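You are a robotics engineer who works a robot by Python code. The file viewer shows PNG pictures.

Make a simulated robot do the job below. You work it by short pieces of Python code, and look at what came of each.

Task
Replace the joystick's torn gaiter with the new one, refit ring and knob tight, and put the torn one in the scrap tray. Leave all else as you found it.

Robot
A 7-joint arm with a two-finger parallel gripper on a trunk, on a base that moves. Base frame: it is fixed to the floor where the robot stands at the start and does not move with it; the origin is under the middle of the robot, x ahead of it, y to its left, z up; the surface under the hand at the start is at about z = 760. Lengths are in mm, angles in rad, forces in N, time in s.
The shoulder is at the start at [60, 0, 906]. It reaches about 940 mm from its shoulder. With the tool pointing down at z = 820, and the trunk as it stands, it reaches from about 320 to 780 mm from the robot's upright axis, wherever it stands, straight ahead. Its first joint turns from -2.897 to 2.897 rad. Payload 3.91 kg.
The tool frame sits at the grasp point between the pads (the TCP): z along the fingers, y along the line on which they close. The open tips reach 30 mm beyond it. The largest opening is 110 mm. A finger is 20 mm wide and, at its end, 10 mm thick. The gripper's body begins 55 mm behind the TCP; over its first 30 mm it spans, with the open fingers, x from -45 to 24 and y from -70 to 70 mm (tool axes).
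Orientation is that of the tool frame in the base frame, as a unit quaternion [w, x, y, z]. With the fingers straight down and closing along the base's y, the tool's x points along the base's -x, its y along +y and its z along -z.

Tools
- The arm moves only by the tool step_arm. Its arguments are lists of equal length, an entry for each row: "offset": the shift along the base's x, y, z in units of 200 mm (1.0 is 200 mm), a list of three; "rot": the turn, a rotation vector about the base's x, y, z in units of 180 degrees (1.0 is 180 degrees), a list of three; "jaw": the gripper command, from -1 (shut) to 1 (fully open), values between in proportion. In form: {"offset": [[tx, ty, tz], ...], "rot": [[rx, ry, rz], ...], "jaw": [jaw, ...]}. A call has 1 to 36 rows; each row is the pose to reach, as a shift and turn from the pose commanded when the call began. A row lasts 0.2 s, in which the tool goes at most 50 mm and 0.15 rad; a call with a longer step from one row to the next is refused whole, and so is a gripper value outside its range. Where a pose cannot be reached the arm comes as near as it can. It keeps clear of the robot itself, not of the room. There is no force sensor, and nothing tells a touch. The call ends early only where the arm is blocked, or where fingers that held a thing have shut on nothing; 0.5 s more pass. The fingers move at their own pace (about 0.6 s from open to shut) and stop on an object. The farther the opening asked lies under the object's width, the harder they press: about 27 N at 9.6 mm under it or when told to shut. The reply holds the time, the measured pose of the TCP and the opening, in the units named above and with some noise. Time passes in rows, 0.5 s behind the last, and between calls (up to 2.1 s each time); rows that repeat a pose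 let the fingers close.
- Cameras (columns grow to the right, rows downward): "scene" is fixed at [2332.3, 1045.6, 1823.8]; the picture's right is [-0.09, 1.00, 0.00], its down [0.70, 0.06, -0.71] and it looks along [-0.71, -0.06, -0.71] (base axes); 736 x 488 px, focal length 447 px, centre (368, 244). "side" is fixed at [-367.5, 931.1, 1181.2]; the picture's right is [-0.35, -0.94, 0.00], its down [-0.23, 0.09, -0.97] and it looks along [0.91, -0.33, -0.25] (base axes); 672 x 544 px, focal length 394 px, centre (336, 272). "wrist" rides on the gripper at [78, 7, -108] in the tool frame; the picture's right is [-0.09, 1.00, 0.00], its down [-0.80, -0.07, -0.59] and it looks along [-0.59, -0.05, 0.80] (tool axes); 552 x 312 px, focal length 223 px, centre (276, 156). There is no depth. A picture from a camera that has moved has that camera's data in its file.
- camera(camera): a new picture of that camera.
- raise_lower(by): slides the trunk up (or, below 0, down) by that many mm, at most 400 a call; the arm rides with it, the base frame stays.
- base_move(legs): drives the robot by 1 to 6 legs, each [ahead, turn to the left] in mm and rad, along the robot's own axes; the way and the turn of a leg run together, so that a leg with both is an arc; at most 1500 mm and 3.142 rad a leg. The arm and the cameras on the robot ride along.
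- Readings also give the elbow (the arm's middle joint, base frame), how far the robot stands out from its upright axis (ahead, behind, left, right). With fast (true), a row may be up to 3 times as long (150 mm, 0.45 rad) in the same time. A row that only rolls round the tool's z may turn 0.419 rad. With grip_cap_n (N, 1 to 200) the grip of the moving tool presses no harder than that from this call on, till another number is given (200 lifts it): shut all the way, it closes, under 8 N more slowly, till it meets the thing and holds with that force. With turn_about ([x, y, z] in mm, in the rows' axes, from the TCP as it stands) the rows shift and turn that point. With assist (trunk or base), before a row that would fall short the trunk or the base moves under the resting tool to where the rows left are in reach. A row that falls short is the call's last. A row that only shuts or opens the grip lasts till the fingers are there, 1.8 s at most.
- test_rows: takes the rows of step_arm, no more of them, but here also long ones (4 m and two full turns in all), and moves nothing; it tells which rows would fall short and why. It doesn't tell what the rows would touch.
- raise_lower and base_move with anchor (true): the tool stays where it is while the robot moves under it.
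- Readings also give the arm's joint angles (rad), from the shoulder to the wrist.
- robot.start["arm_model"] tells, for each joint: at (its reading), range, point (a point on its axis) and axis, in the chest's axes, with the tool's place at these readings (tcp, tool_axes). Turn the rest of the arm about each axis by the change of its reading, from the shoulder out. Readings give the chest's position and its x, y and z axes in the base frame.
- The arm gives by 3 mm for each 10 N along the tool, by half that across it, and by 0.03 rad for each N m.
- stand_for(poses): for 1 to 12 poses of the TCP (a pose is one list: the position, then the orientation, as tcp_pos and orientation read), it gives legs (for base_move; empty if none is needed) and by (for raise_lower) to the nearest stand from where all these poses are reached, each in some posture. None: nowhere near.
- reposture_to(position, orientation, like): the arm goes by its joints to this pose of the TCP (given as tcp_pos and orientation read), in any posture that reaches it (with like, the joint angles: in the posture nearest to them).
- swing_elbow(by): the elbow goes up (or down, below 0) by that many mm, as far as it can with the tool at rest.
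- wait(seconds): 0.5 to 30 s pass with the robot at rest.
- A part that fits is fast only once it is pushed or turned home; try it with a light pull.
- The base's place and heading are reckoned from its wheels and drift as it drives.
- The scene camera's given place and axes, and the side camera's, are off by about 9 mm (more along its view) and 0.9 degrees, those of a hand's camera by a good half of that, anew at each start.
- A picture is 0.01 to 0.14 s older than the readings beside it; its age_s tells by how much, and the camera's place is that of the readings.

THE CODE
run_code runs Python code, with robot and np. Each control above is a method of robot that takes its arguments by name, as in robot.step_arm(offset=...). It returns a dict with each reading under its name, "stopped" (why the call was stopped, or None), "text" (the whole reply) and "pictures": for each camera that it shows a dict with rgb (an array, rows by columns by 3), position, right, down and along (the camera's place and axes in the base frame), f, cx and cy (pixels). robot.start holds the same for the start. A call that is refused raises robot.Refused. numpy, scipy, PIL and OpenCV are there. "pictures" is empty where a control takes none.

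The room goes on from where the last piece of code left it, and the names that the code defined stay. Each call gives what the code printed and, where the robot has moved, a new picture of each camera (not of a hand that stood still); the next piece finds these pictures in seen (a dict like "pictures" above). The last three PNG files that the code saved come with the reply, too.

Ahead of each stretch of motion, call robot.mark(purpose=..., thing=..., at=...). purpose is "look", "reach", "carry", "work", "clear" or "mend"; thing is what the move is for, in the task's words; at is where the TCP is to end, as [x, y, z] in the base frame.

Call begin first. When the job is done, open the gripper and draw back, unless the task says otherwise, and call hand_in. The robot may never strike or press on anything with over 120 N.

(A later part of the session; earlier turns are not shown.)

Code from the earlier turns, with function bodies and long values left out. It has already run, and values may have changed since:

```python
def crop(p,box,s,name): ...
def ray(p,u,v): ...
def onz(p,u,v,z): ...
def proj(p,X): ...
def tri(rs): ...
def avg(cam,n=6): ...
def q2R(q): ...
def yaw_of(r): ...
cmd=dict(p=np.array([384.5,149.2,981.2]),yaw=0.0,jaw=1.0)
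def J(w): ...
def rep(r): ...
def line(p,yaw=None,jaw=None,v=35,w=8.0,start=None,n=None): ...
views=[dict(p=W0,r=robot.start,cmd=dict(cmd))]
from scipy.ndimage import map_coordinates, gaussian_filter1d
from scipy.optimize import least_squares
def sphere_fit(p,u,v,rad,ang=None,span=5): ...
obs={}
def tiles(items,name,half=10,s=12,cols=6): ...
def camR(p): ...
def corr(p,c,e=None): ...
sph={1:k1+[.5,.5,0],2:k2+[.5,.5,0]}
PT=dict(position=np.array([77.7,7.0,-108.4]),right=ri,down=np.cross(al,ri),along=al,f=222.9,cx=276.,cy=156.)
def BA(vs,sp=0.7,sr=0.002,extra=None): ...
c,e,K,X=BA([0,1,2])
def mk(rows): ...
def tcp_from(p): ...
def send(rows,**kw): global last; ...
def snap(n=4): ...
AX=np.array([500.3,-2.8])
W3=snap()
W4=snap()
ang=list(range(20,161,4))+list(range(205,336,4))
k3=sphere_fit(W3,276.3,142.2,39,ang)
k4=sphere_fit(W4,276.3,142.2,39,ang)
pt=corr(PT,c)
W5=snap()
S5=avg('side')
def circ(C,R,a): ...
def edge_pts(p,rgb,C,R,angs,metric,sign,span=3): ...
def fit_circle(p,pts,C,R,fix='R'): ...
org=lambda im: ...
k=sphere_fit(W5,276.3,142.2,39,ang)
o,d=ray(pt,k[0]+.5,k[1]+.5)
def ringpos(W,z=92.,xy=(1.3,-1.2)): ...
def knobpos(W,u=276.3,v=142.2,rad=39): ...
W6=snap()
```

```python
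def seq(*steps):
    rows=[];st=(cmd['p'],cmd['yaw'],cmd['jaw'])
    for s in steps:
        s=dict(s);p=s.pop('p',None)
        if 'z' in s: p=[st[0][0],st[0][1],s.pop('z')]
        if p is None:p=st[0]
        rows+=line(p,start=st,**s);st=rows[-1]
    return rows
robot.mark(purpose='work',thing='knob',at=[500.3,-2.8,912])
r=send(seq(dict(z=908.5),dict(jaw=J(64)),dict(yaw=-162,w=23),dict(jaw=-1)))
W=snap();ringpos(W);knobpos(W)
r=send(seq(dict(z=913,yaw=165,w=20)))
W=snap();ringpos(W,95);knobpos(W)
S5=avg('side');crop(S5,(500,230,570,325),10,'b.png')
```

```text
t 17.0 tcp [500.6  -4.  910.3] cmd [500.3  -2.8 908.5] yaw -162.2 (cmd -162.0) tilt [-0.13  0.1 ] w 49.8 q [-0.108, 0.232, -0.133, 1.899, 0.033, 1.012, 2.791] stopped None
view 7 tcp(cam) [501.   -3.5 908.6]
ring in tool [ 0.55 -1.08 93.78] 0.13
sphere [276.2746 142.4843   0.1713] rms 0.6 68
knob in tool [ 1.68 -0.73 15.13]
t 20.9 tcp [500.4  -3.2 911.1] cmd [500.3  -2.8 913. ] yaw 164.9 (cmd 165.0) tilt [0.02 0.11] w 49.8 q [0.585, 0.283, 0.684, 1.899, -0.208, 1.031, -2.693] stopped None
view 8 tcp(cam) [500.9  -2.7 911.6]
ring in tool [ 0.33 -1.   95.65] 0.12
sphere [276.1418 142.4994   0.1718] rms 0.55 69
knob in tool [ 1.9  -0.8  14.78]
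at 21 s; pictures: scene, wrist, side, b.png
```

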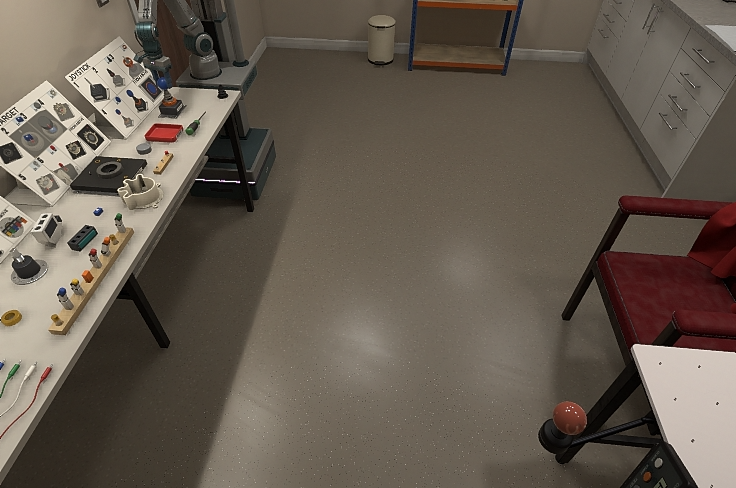

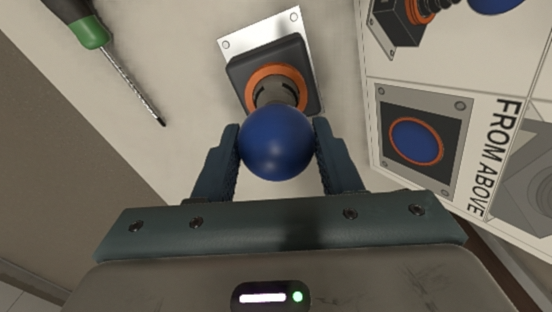

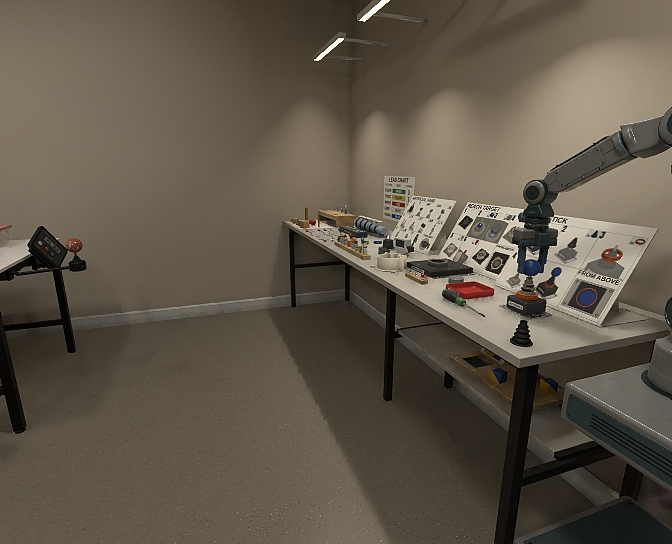

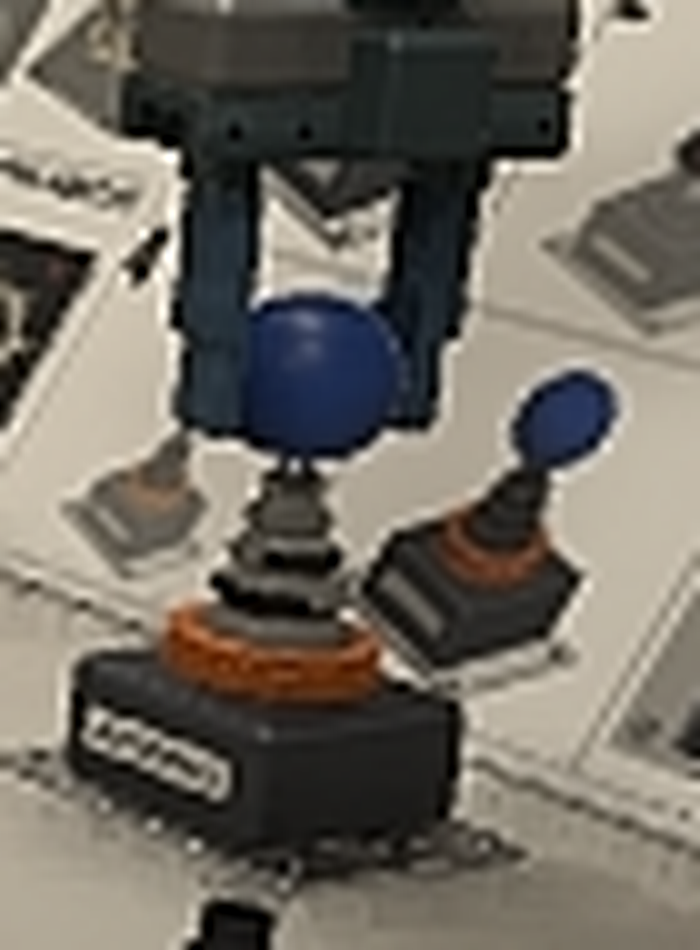

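```python
r=send(seq(dict(z=910.5),dict(jaw=J(64)),dict(yaw=-162,w=23),dict(jaw=-1)))
W=snap();ringpos(W,95.5);knobpos(W)
r=send(seq(dict(z=917,yaw=165,w=20)))
W=snap();ringpos(W,98);knobpos(W)
S5=avg('side');crop(S5,(500,230,570,325),10,'b.png')
```

```text
t 25.9 tcp [499.5  -2.9 911.9] cmd [500.3  -2.8 910.5] yaw -162.1 (cmd -162.0) tilt [0. 0.] w 50.0 q [-0.103, 0.229, -0.127, 1.897, 0.033, 1.018, 2.791] stopped None
view 9 tcp(cam) [500.4  -3.6 911. ]
ring in tool [ 0.8  -1.02 96.37] 0.13
sphere [276.1016 141.1402   0.1705] rms 0.6 69
knob in tool [ 2.05 -0.81 16.2 ]
t 30.0 tcp [499.1  -3.2 912.6] cmd [500.3  -2.8 917. ] yaw 165.1 (cmd 165.0) tilt [0.24 0.08] w 50.1 q [0.569, 0.274, 0.661, 1.895, -0.194, 1.038, -2.707] stopped None
view 10 tcp(cam) [500.7  -2.8 913.7]
ring in tool [ 1.12 -1.03 97.62] 0.13
sphere [276.1114 141.0838   0.171 ] rms 0.53 69
knob in tool [ 2.3  -0.78 15.87]
at 30 s; pictures: scene, wrist, side, b.png
```

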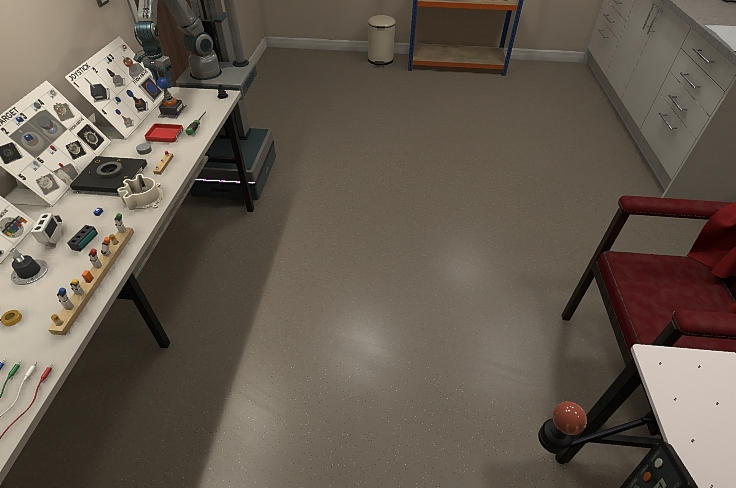

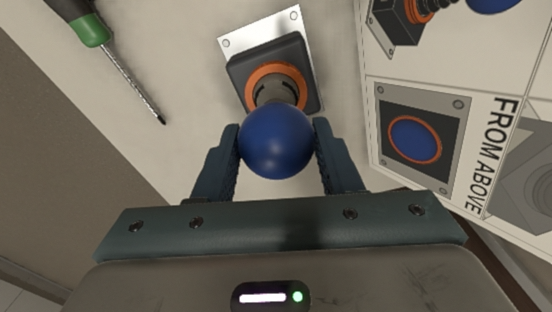

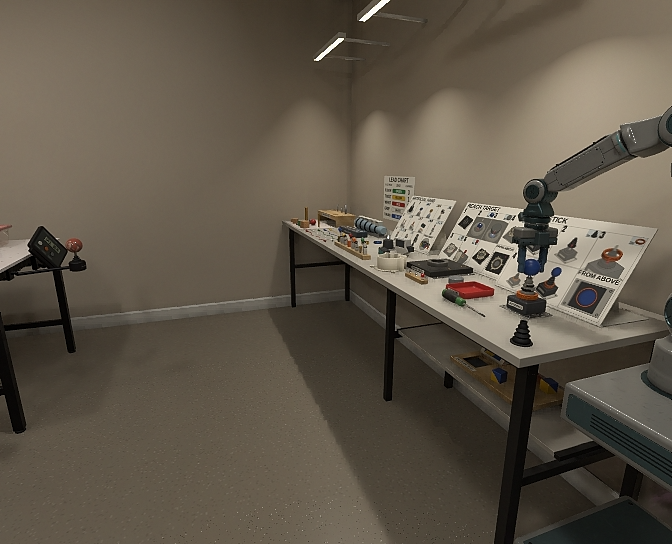

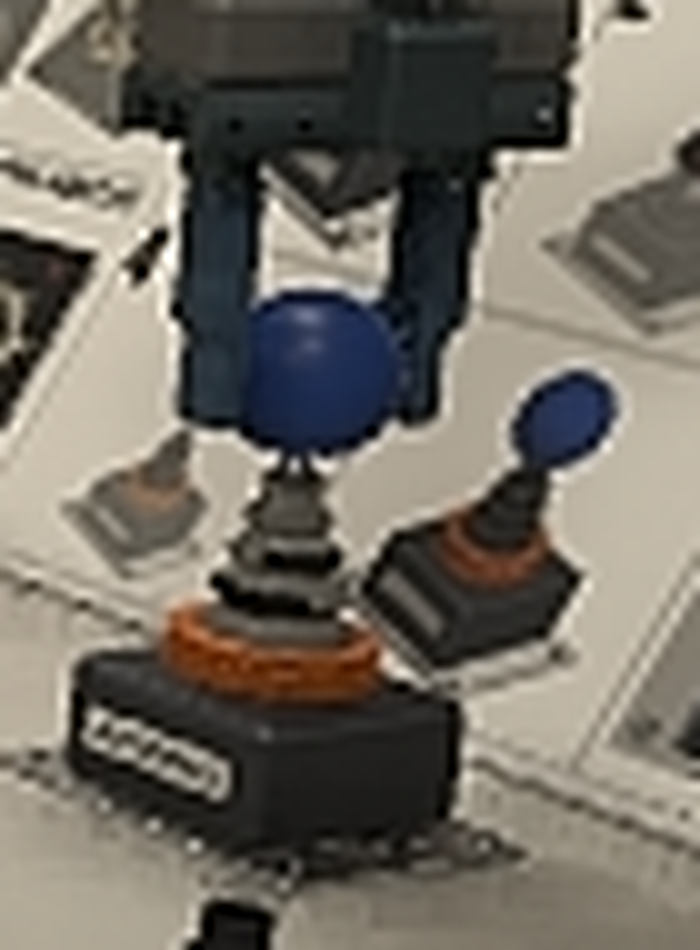

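```python
nstroke=3
def knob_stroke():
    global nstroke
    z0=906+1.36*nstroke
    r=send(seq(dict(z=z0+0.5),dict(jaw=J(64)),dict(z=z0,n=1,yaw=cmd['yaw']-8),dict(yaw=-162,w=23),dict(jaw=-1)))
    if r['stopped']: return None
    W=snap();a=ringpos(W,92+1.36*nstroke);k=knobpos(W);print('gap',a[2]-k[2])
    r=send(seq(dict(z=z0+7,yaw=165,w=20)));nstroke+=1
    W=snap();b=ringpos(W,a[2]+3);k=knobpos(W);print('gap',b[2]-k[2],'rise',b[2]-a[2])
    if r['stopped']: return None
    return b[2]-a[2]
for i in range(2):
    d=knob_stroke()
    if d is None or d>2.8: break
S5=avg('side');crop(S5,(500,230,570,325),10,'b.png')
```

```text
t 34.8 tcp [500.3  -3.8 912.4] cmd [500.3  -2.8 910.1] yaw -161.9 (cmd -162.0) tilt [ 0.04 -0.23] w 50.1 q [-0.162, 0.234, -0.201, 1.897, 0.058, 1.016, 2.766] stopped None
view 11 tcp(cam) [500.9  -2.9 910.1]
ring in tool [ 0.44 -0.74 95.42] 0.1
sphere [276.226  143.165    0.1724] rms 0.68 67
knob in tool [ 1.8  -0.75 14.13]
gap 81.29167655203621
t 38.7 tcp [500.   -3.2 912.7] cmd [500.3  -2.8 917.1] yaw 164.9 (cmd 165.0) tilt [-0.02 -0.11] w 50.1 q [0.555, 0.269, 0.641, 1.899, -0.183, 1.03, -2.716] stopped None
view 12 tcp(cam) [500.4  -2.6 913.3]
ring in tool [ 0.26 -0.77 97.2 ] 0.13
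sphere [276.1424 143.19     0.1726] rms 0.57 69
knob in tool [ 1.87 -0.8  14.  ]
gap 83.20331914208703 rise 1.7840295822649779
t 43.5 tcp [499.7  -3.6 912.7] cmd [500.3  -2.8 911.4] yaw -162.3 (cmd -162.0) tilt [0. 0.] w 50.5 q [-0.169, 0.23, -0.206, 1.897, 0.054, 1.019, 2.773] stopped None
view 13 tcp(cam) [501.1  -3.2 912.6]
ring in tool [ 0.8  -0.96 96.63] 0.14
sphere [276.1573 142.6934   0.1725] rms 0.66 66
knob in tool [ 2.12 -0.77 14.21]
gap 82.41945276302624
t 47.6 tcp [498.9  -2.  919.5] cmd [500.3  -2.8 918.4] yaw 165.1 (cmd 165.0) tilt [0.01 0.11] w 50.5 q [0.51, 0.251, 0.588, 1.887, -0.161, 1.049, -2.737] stopped None
view 14 tcp(cam) [499.6  -1.7 918.5]
ring in tool [  1.69  -0.19 104.79] 0.12
sphere [276.0515 142.8576   0.1723] rms 0.5 69
knob in tool [ 1.94 -0.86 14.3 ]
gap 90.48541461400043 rise 8.158436640374376
at 48 s; pictures: scene, wrist, side, b.png
```

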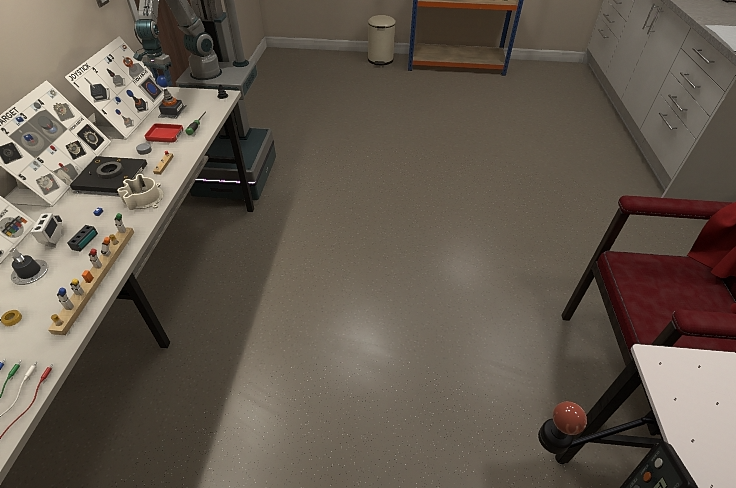

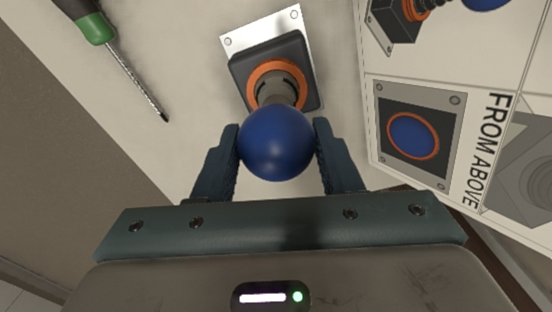

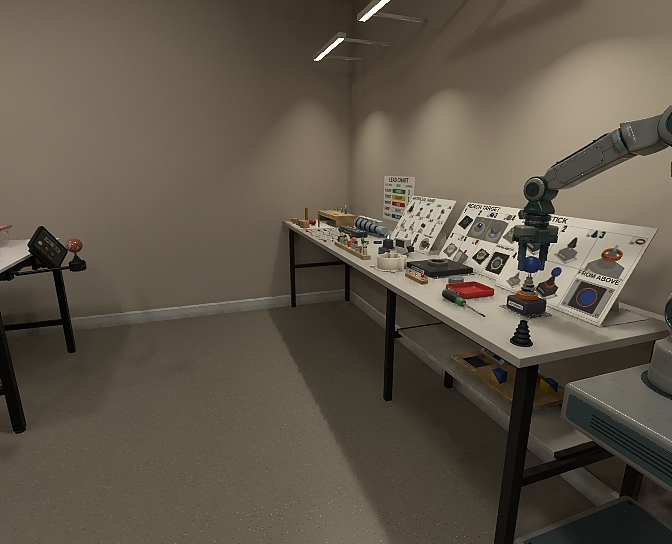

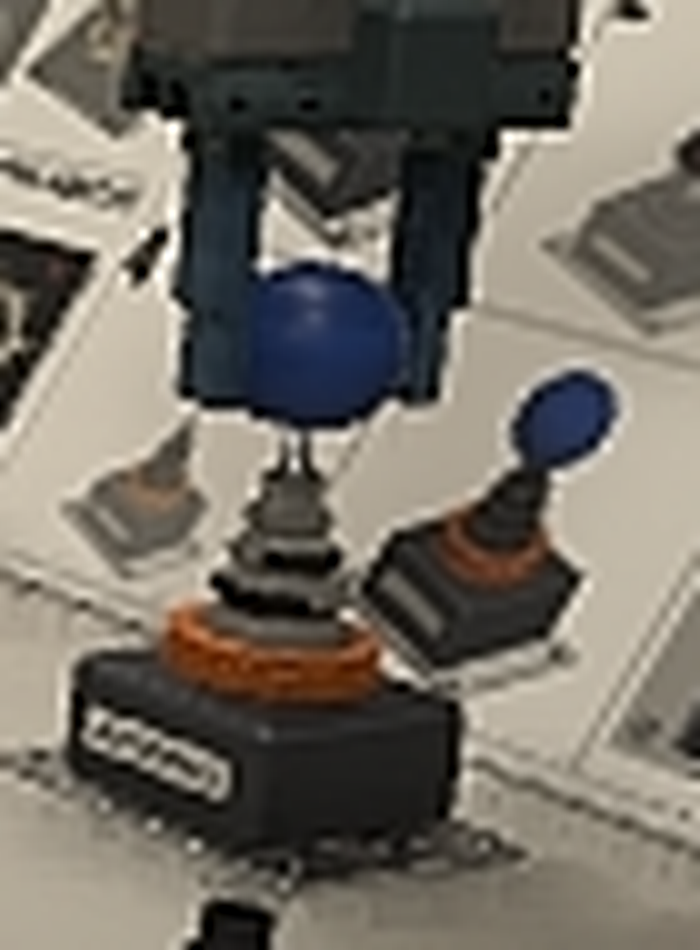

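```python
KP=np.array([405.,95.])
robot.mark(purpose='carry',thing='knob',at=[405,95,797])
r=send(seq(dict(z=930,v=12),dict(z=948,v=20),dict(p=[420,80,935],yaw=60,v=25)))
W=snap();knobpos(W);crop(W,(0,0,552,312),2.8,'a.png')
S6=avg('side');u,v=proj(S6,[420,80,920]);crop(S6,(int(u)-35,int(v)-35,int(u)+35,int(v)+55),12,'b.png')
```

```text
t 51.2 tcp [419.7  79.4 934.9] cmd [420.  80. 935.] yaw 60.0 (cmd 60.0) tilt [-0.02  0.26] w 50.5 q [0.278, 0.028, 0.51, 2.079, -0.019, 1.037, -0.808] stopped None
view 15 tcp(cam) [419.4  80.6 935.9]
sphere [276.1031 142.6675   0.1725] rms 0.1 68
knob in tool [ 2.13 -0.81 14.23]
at 51 s; pictures: scene, wrist, side, a.png, b.png
```

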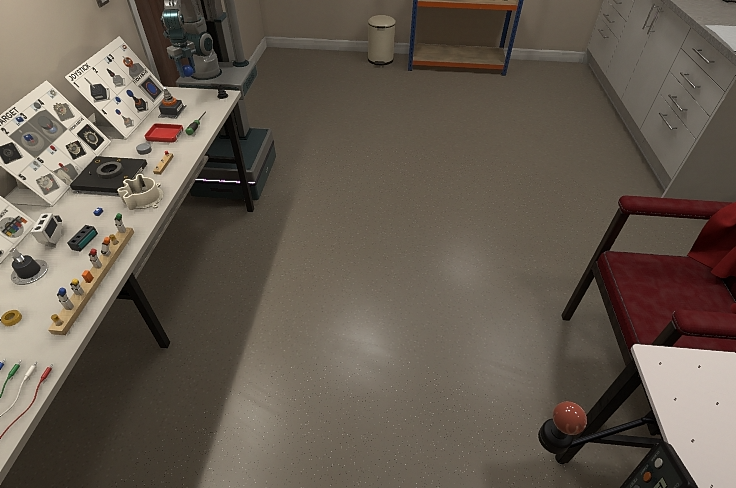

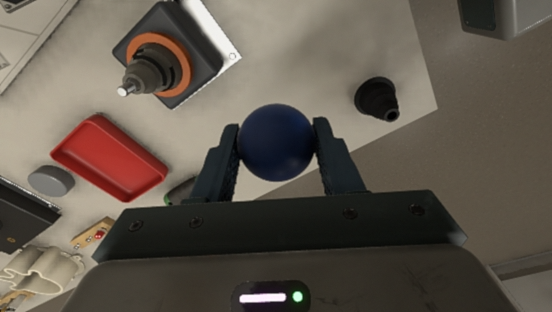

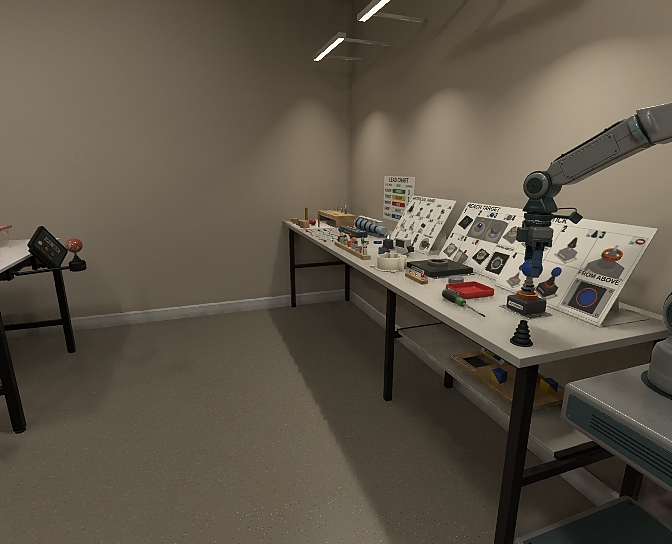

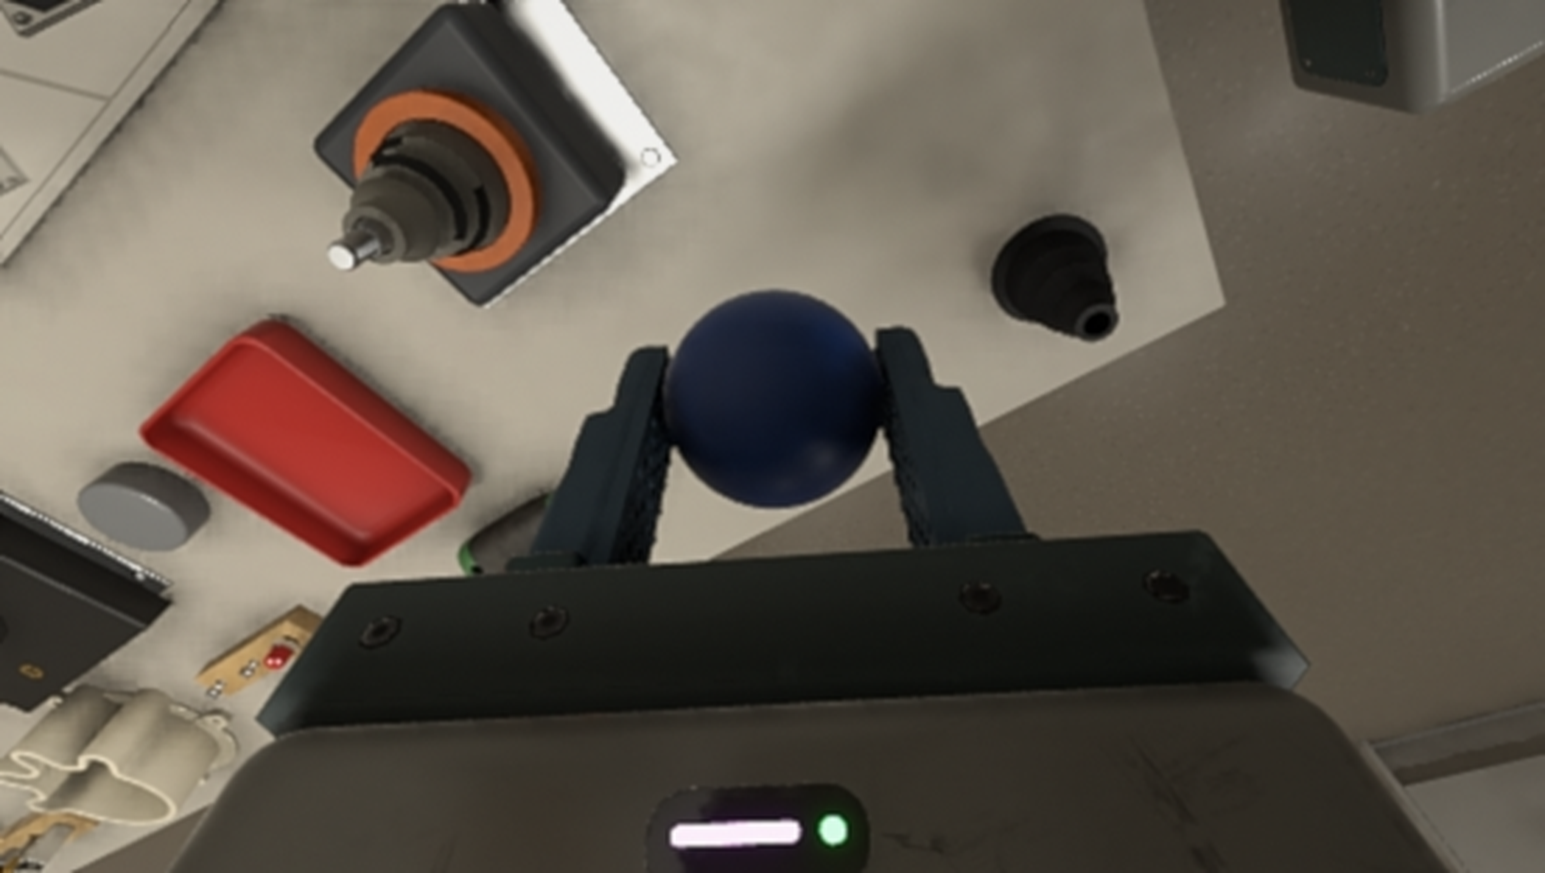

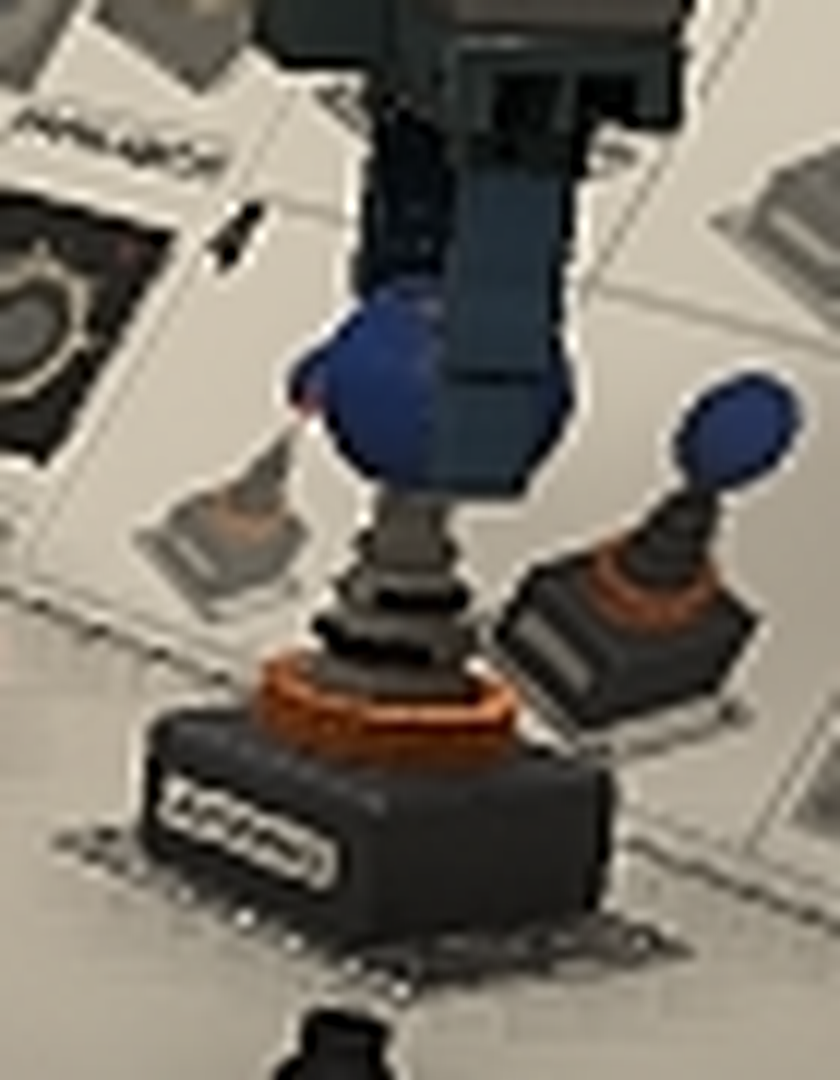

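```python
W15=views[15]['p']
obs['s1'][4]=(150+507/5,93/5);obs['s2'][4]=(150+861/5,191/5);obs['s2'][15]=(650/2.8,157/2.8)
obs['s3'][5]=(150+375/5,224/5);obs['s4'][5]=(150+715/5,81/5)
obs['s3'][3]=tuple(proj(corr(W3,c),X['s3']));obs['s4'][3]=(150+861/5,40-1/5)
obs['bs2'][3]=(150+1006/5,40+499/5);obs['bs2'][4]=(150+97/5,64/5);obs['bs2'][5]=(150+1160/5,452/5)
obs['bs1'][5]=(150+1179/5,821/5);obs['bs1'][3]=tuple(proj(corr(W3,c),X['bs1']))
obs['p5a'][3]=(150+1125/5,40+220/5);obs['p5a'][4]=(150+133/5,431/5);obs['p5a'][5]=(150+1109/5,102/5)
obs['gtop'][15]=(1097/2.8,322/2.8);obs['gtop'][3]=tuple(proj(corr(W3,c),X['gtop']))
obs['tc']={2:(195/2.8,399/2.8),15:(1225/2.8,304/2.8),3:(90,189)}
it=[(k+'_'+str(i),views[i]['p'],*uv) for k,o_ in obs.items() for i,uv in o_.items() if i>2 or k=='tc']
tiles(it,'a.png',cols=6)
crop(W15,(100,0,250,120),9,'b.png')
```

```text
at 51 s; pictures: a.png, b.png
```

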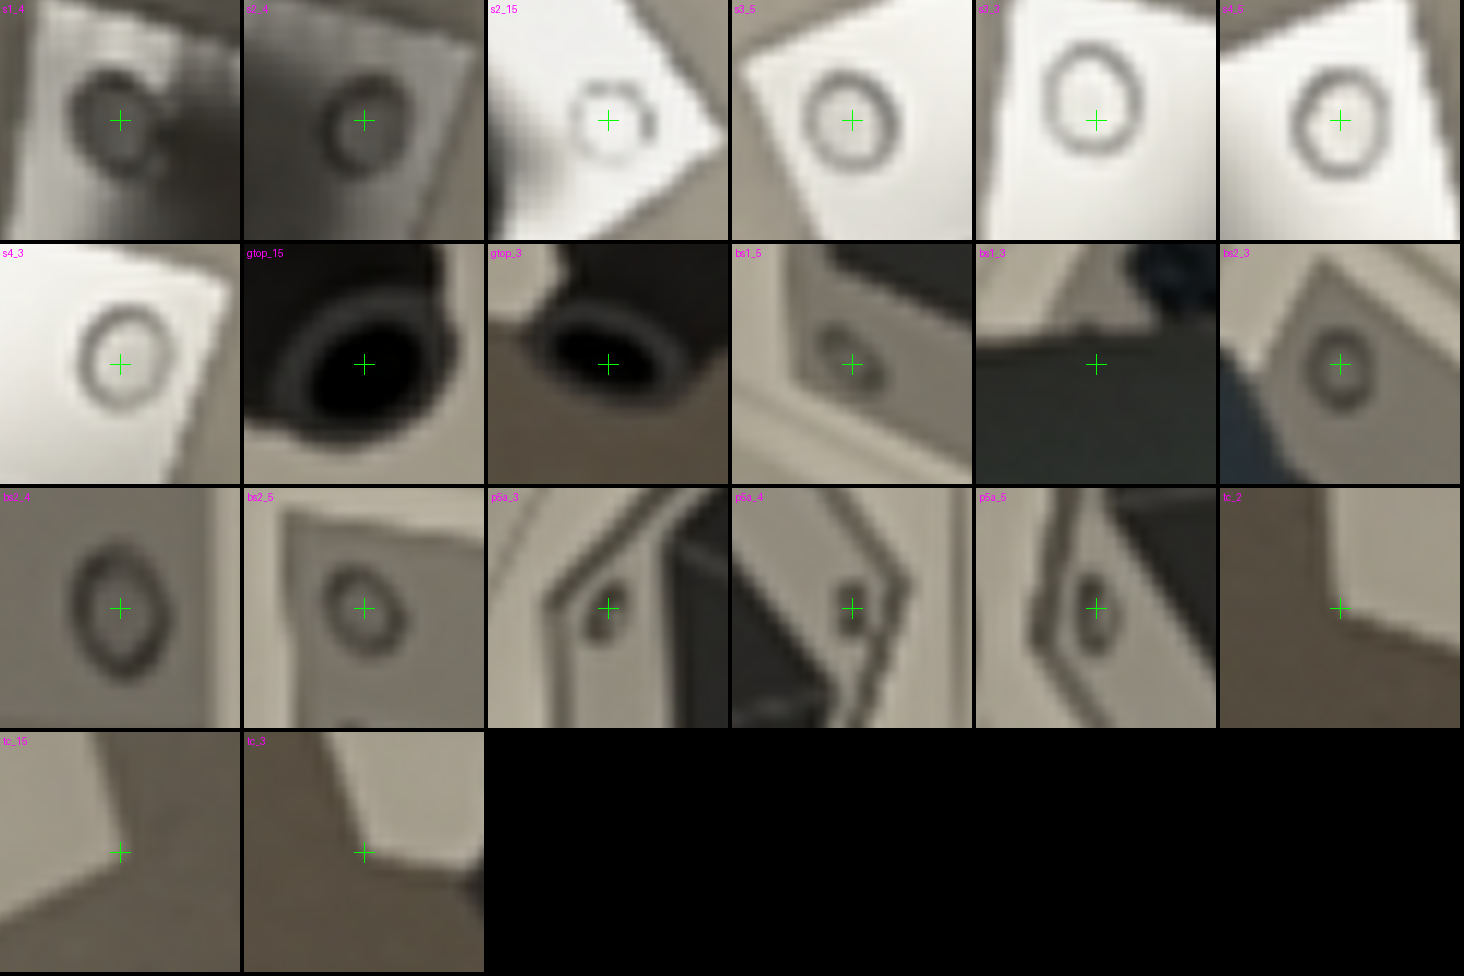

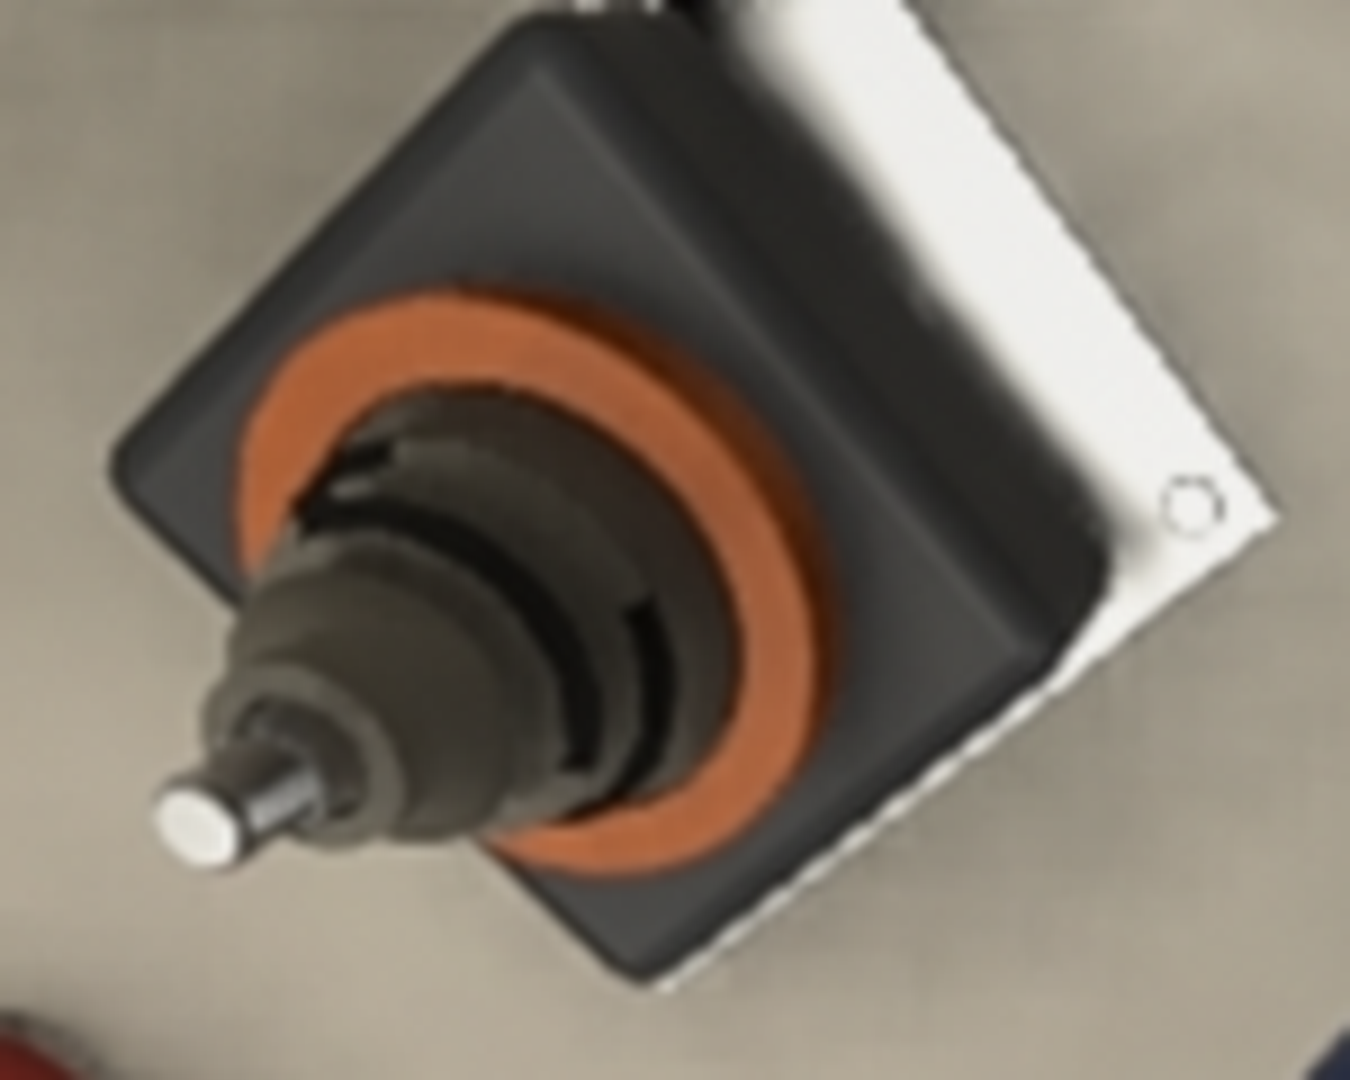

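```python
def adj(k,i,du,dv): u,v=obs[k][i];obs[k][i]=(u+du/12,v+dv/12)
del obs['bs1'][3]
adj('s3',3,-3,-20);adj('s4',3,5,-7);adj('gtop',3,-2,-5);adj('gtop',15,1,6);adj('tc',2,-3,4);adj('tc',15,7,10);adj('tc',3,2,4);adj('s1',4,-1,3);adj('s2',4,2,4);adj('s2',15,3,0);adj('bs2',3,0,5);adj('bs2',4,1,4);adj('bs2',5,1,3);adj('p5a',3,-2,4);adj('p5a',5,0,6)
obs['c2'][15]=(100+1282/9,518/9)
sph[3]=k3+[.5,.5,0]
tips=[((190+192/7,877/7),(9,-40.2)),((190+233/7,1025/7),(-9,-40.2)),((190+1017/7,812/7),(9,40.2)),((190+1003/7,965/7),(-9,40.2))]
def extra(c,K,X):
    p=corr(PT,c);Q=np.array([onz(p,*uv,30)[:2]-t for uv,t in tips])
    o,d=ray(p,k4[0]+.5,k4[1]+.5);Kt=o+d*K[3]/np.sin(k4[2])
    return np.r_[Q[:,0]/2,Q[:,1]/0.6,Kt[1]/0.3]
vs=[0,1,2,3,4,5,15]
c2,e2,K2,X2=BA(vs,extra=extra)
E=dict(zip(vs,e2));pt_old=pt;pt2=corr(PT,c2)
print('plate centre',(X2['s1']+X2['s2']+X2['s3']+X2['s4'])/4)
p15=corr(W15,c2,E[15])
def on_axis(p,u,v,ax): return tri([ray(p,u,v),(np.array([*ax,0.]),np.array([0,0,1.]))])
print('stud',on_axis(p15,100+197/9,826/9,K2[:2]),'gtop',on_axis(p15,100+301/9,755/9,K2[:2]))
pt=pt2;ringpos(W3);ringpos(W4);knobpos(W3);knobpos(W15)
pr=[(100+u/9,v/9) for u,v in [(237,500),(265,380),(350,310),(440,291),(550,308),(670,380),(770,505),(812,650),(790,770),(700,855),(600,877),(520,860)]]
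print('ring top',fit_circle(p15,pr,[500,-3,815],30))
print('ring bottom',fit_circle(p15,[(100+u/9,v/9) for u,v in [(570,295),(680,345),(770,440),(825,550),(840,650)]],[500,-3,805],30))
for uv in [(140,431),(255,332),(460,497),(354,567)]: print('tray',onz(p15,uv[0]/2.8,uv[1]/2.8,778).round(0))
crop(S5,(515,250,547,282),28,'a.png')
```

```text
rms 0.59 c [-0.3941 -3.3196 -0.7487 -0.0007 -0.0009  0.0054 -0.0011] sd [0.5532 0.8543 1.1465 0.0023 0.0034 0.0045 0.0028]
[[ 0.1081 -0.6276  0.4057 -0.0015 -0.0016 -0.0001]
 [-0.274  -0.1325  0.5606 -0.0002  0.0006  0.0005]
 [ 1.5864  0.3489 -0.6348 -0.0002 -0.0005  0.    ]
 [ 0.1852 -0.0684  0.8654 -0.0001 -0.0008  0.0002]
 [-0.3325  0.5778 -0.1994  0.0014  0.0008 -0.0004]
 [-0.5492 -0.1155 -0.5396 -0.0001  0.0004  0.0002]
 [ 0.0615  0.0216 -0.2597 -0.0004  0.0001 -0.0008]]
K [501.29  -3.41 891.58  25.3 ] [0.48 0.43 1.44 0.23]
c1 [441.1 -47.5 757.7]; c2 [442.2  42.5 759. ]; c3 [561.7  39.9 759.4]; s1 [448.8 -39.7 760.1]; s2 [450.1  34.1 761.1]; s3 [553.8  32.9 761.4]; s4 [552.9 -40.8 762.9]; gtop [331.6 181.4 813.7]; sd [495.7 152.4 762. ]; bs1 [ 351.8 -103.8  784.7]; bs2 [ 457.6 -107.8  785. ]; bs3 [ 351.3 -140.5  849.7]; bk [ 537.8 -154.4  856.4]; bcor [329.5 -91.1 761.6]; p2a [ 524.2 -168.3  887.3]; p2b [ 578.8 -181.   905.4]; p5a [ 525.4 -106.8  778.4]; tc [266.2 249.7 757.4]; 
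plate centre [501.39313805  -3.3857861  761.36150417]
stud (array([501.28997602,  -3.39824501, 880.87367236]), [np.float64(0.011628346551316279), np.float64(0.01162834655132814)]) gtop (array([501.27397151,  -3.51334633, 863.81527532]), [np.float64(0.10458035410122406), np.float64(0.10458035410123324)])
ring in tool [-0.04 -0.39 92.81] 0.11
ring in tool [ 0.23 -0.43 93.98] 0.13
sphere [276.197  142.7187   0.1726] rms 0.68 65
knob in tool [ 1.15  0.12 15.26]
sphere [276.1031 142.6675   0.1725] rms 0.1 68
knob in tool [ 1.14  0.05 15.36]
ring top (array([500.0365831 ,  -3.45707019, 817.01998594]), np.float64(0.3076135321029191))
ring bottom (array([502.77049613,  -3.98466799, 800.7621209 ]), np.float64(0.20194669570822915))
tray [754. -22. 778.]
tray [649. -17. 778.]
tray [655. 105. 778.]
tray [757. 104. 778.]
at 51 s; pictures: a.png
```

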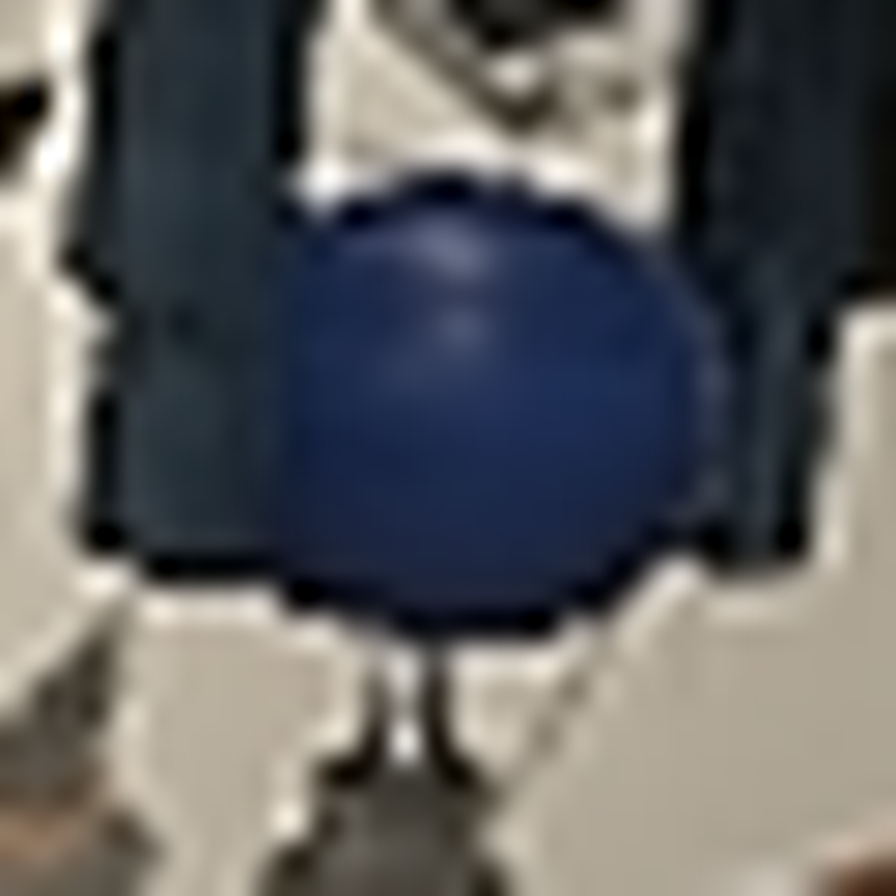

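```python
r=send(seq(dict(p=[*KP,825],yaw=0,v=20),dict(z=805,v=10),dict(z=795,v=3.5)))
W=snap();knobpos(W);crop(W,(150,40,400,220),4,'a.png')
S6=avg('side');u,v=proj(S6,[*KP,780]);crop(S6,(int(u)-30,int(v)-35,int(u)+30,int(v)+25),14,'b.png')
```

```text
t 54.3 tcp [402.6  94.1 794.9] cmd [405.  95. 795.] yaw 0.0 (cmd 0.0) tilt [0.11 0.  ] w 50.5 q [0.157, 0.264, 0.473, 2.299, -0.206, 0.621, 0.469] stopped None
view 16 tcp(cam) [404.   95.4 795.9]
sphere [276.1493 143.1101   0.1707] rms 0.59 68
knob in tool [ 0.06 -0.01 16.47]
at 54 s; pictures: scene, wrist, side, a.png, b.png
```

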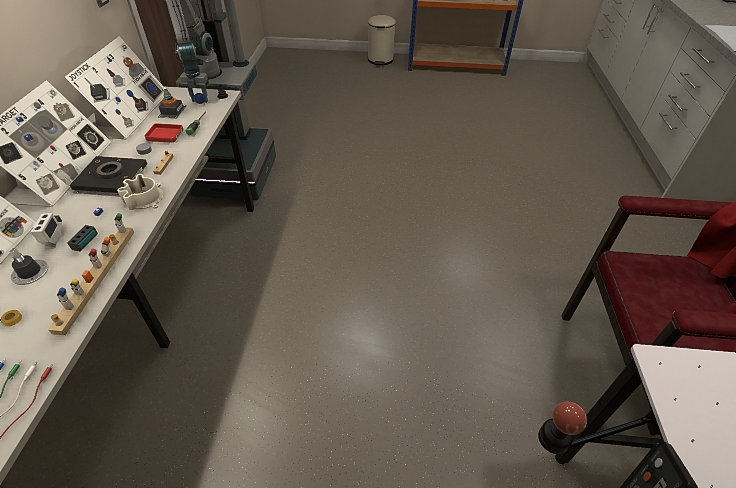

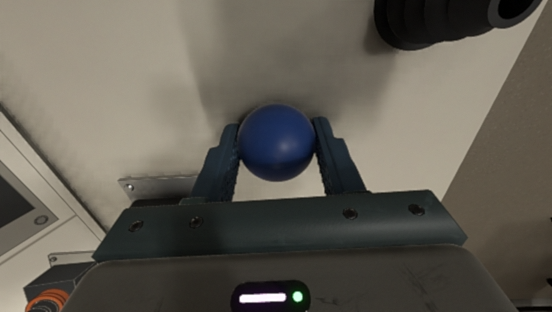

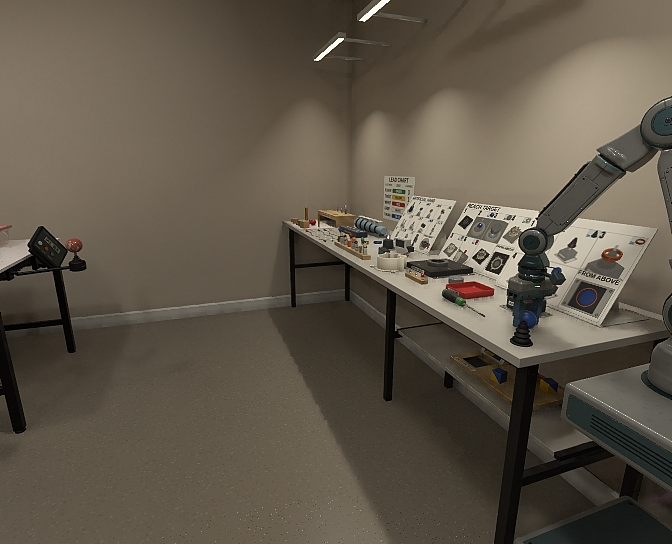

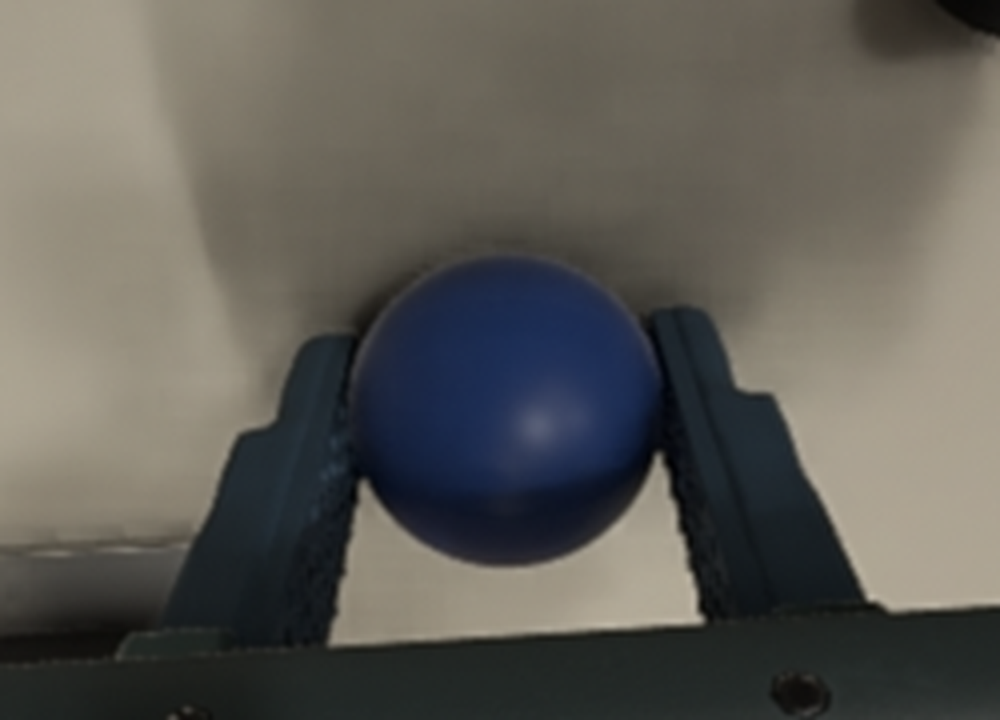

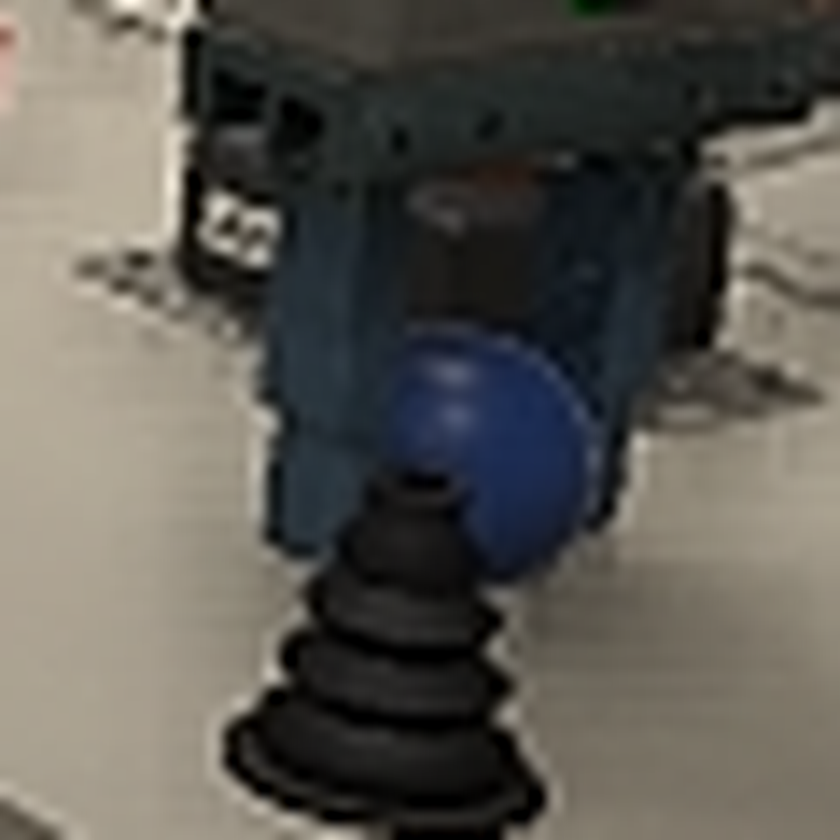

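```python
robot.mark(purpose='clear',thing='knob',at=[405,95,795])
r=send([(cmd['p'],0,J(48)),(cmd['p'],0,J(53)),(cmd['p'],0,J(60))])
W=snap();knobpos(W);crop(W,(150,40,400,220),4,'a.png')
W=snap();knobpos(W)
```

```text
t 55.3 tcp [402.7  94.3 794.8] cmd [405.  95. 795.] yaw 0.0 (cmd 0.0) tilt [0.11 0.  ] w 59.7 q [0.157, 0.264, 0.471, 2.299, -0.208, 0.621, 0.471] stopped None
view 17 tcp(cam) [404.1  95.6 795.8]
sphere [275.801  143.2814   0.1706] rms 0.57 69
knob in tool [-0.08 -0.26 16.51]
view 18 tcp(cam) [404.1  95.6 795.8]
sphere [275.8427 143.2766   0.1707] rms 0.49 69
knob in tool [-0.05 -0.23 16.46]
at 55 s; pictures: scene, wrist, side, a.png
```

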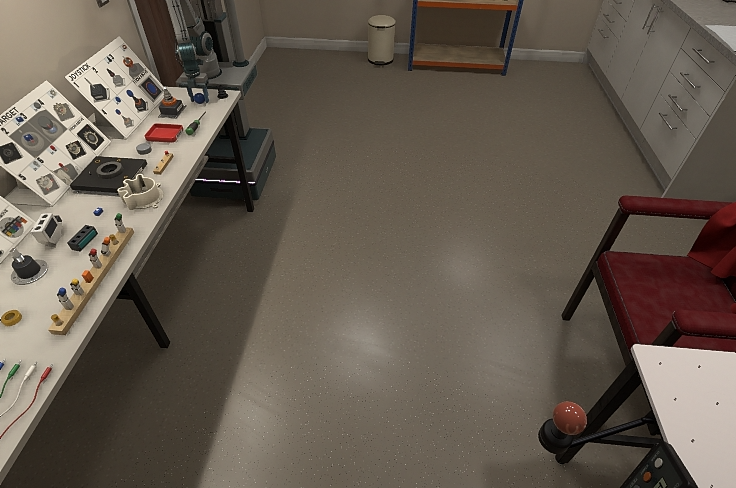

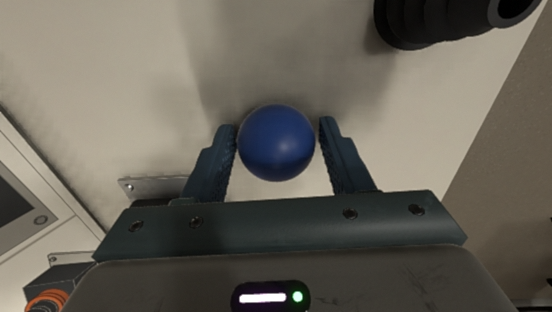

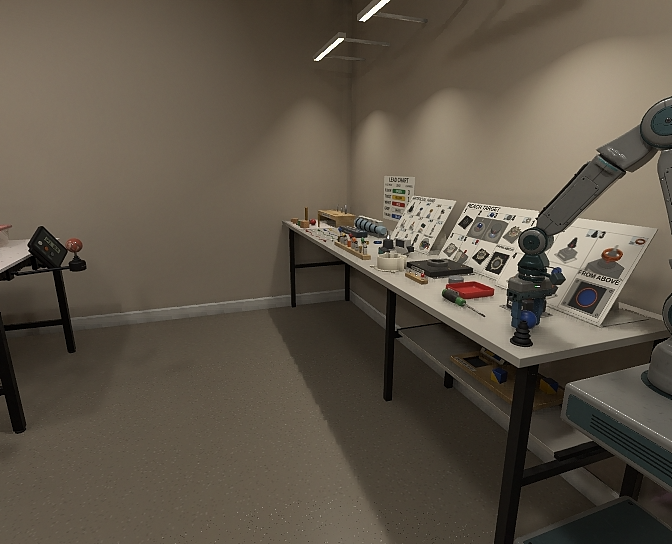

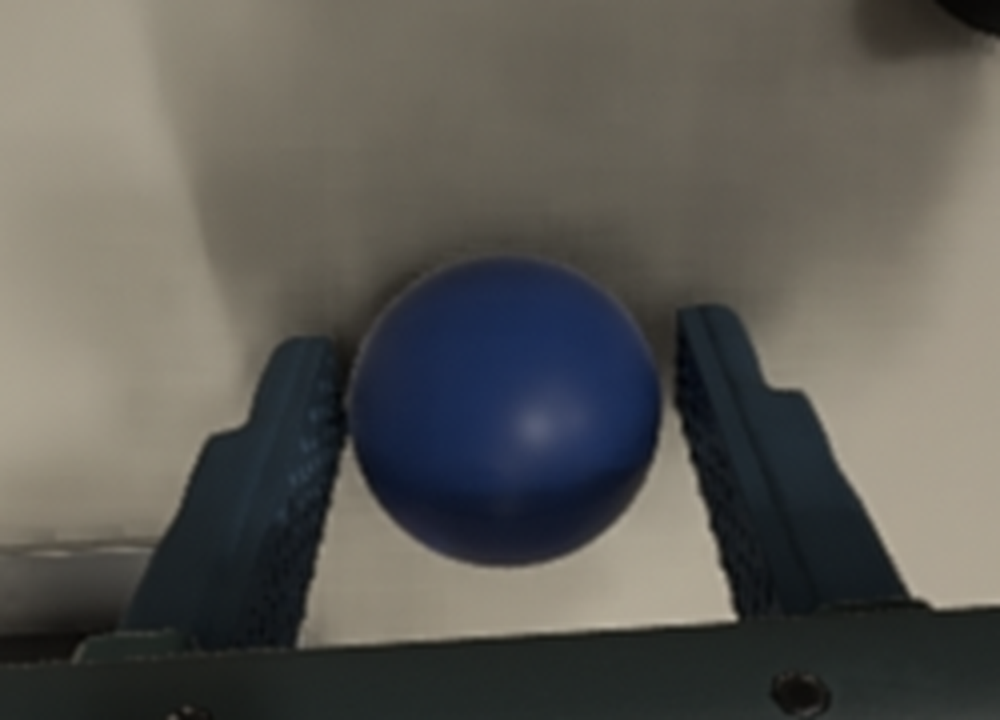

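```python
AX=np.array([501.2,-3.3])
robot.mark(purpose='reach',thing='ring',at=[501.2,-3.3,835])
r=send(seq(dict(z=845,jaw=J(72),v=25),dict(p=[425,75,922],yaw=-40,jaw=J(76)),dict(p=[*AX,925],yaw=-96,jaw=J(80)),dict(z=852,yaw=-162)))
W=snap();ringpos(W,38,(0,-.3));crop(W,(150,30,400,220),5,'a.png')
S6=avg('side');crop(S6,(495,250,565,330),12,'b.png')
```

```text
t 60.5 tcp [500.   -3.7 852.5] cmd [501.2  -3.3 852. ] yaw -161.8 (cmd -162.0) tilt [0. 0.] w 80.9 q [0.073, 0.305, 0.077, 1.974, -0.028, 0.862, 2.845] stopped None
view 19 tcp(cam) [499.7  -2.4 852.5]
ring in tool [-1.45  0.54 39.07] 0.18
at 60 s; pictures: scene, wrist, side, a.png, b.png
```

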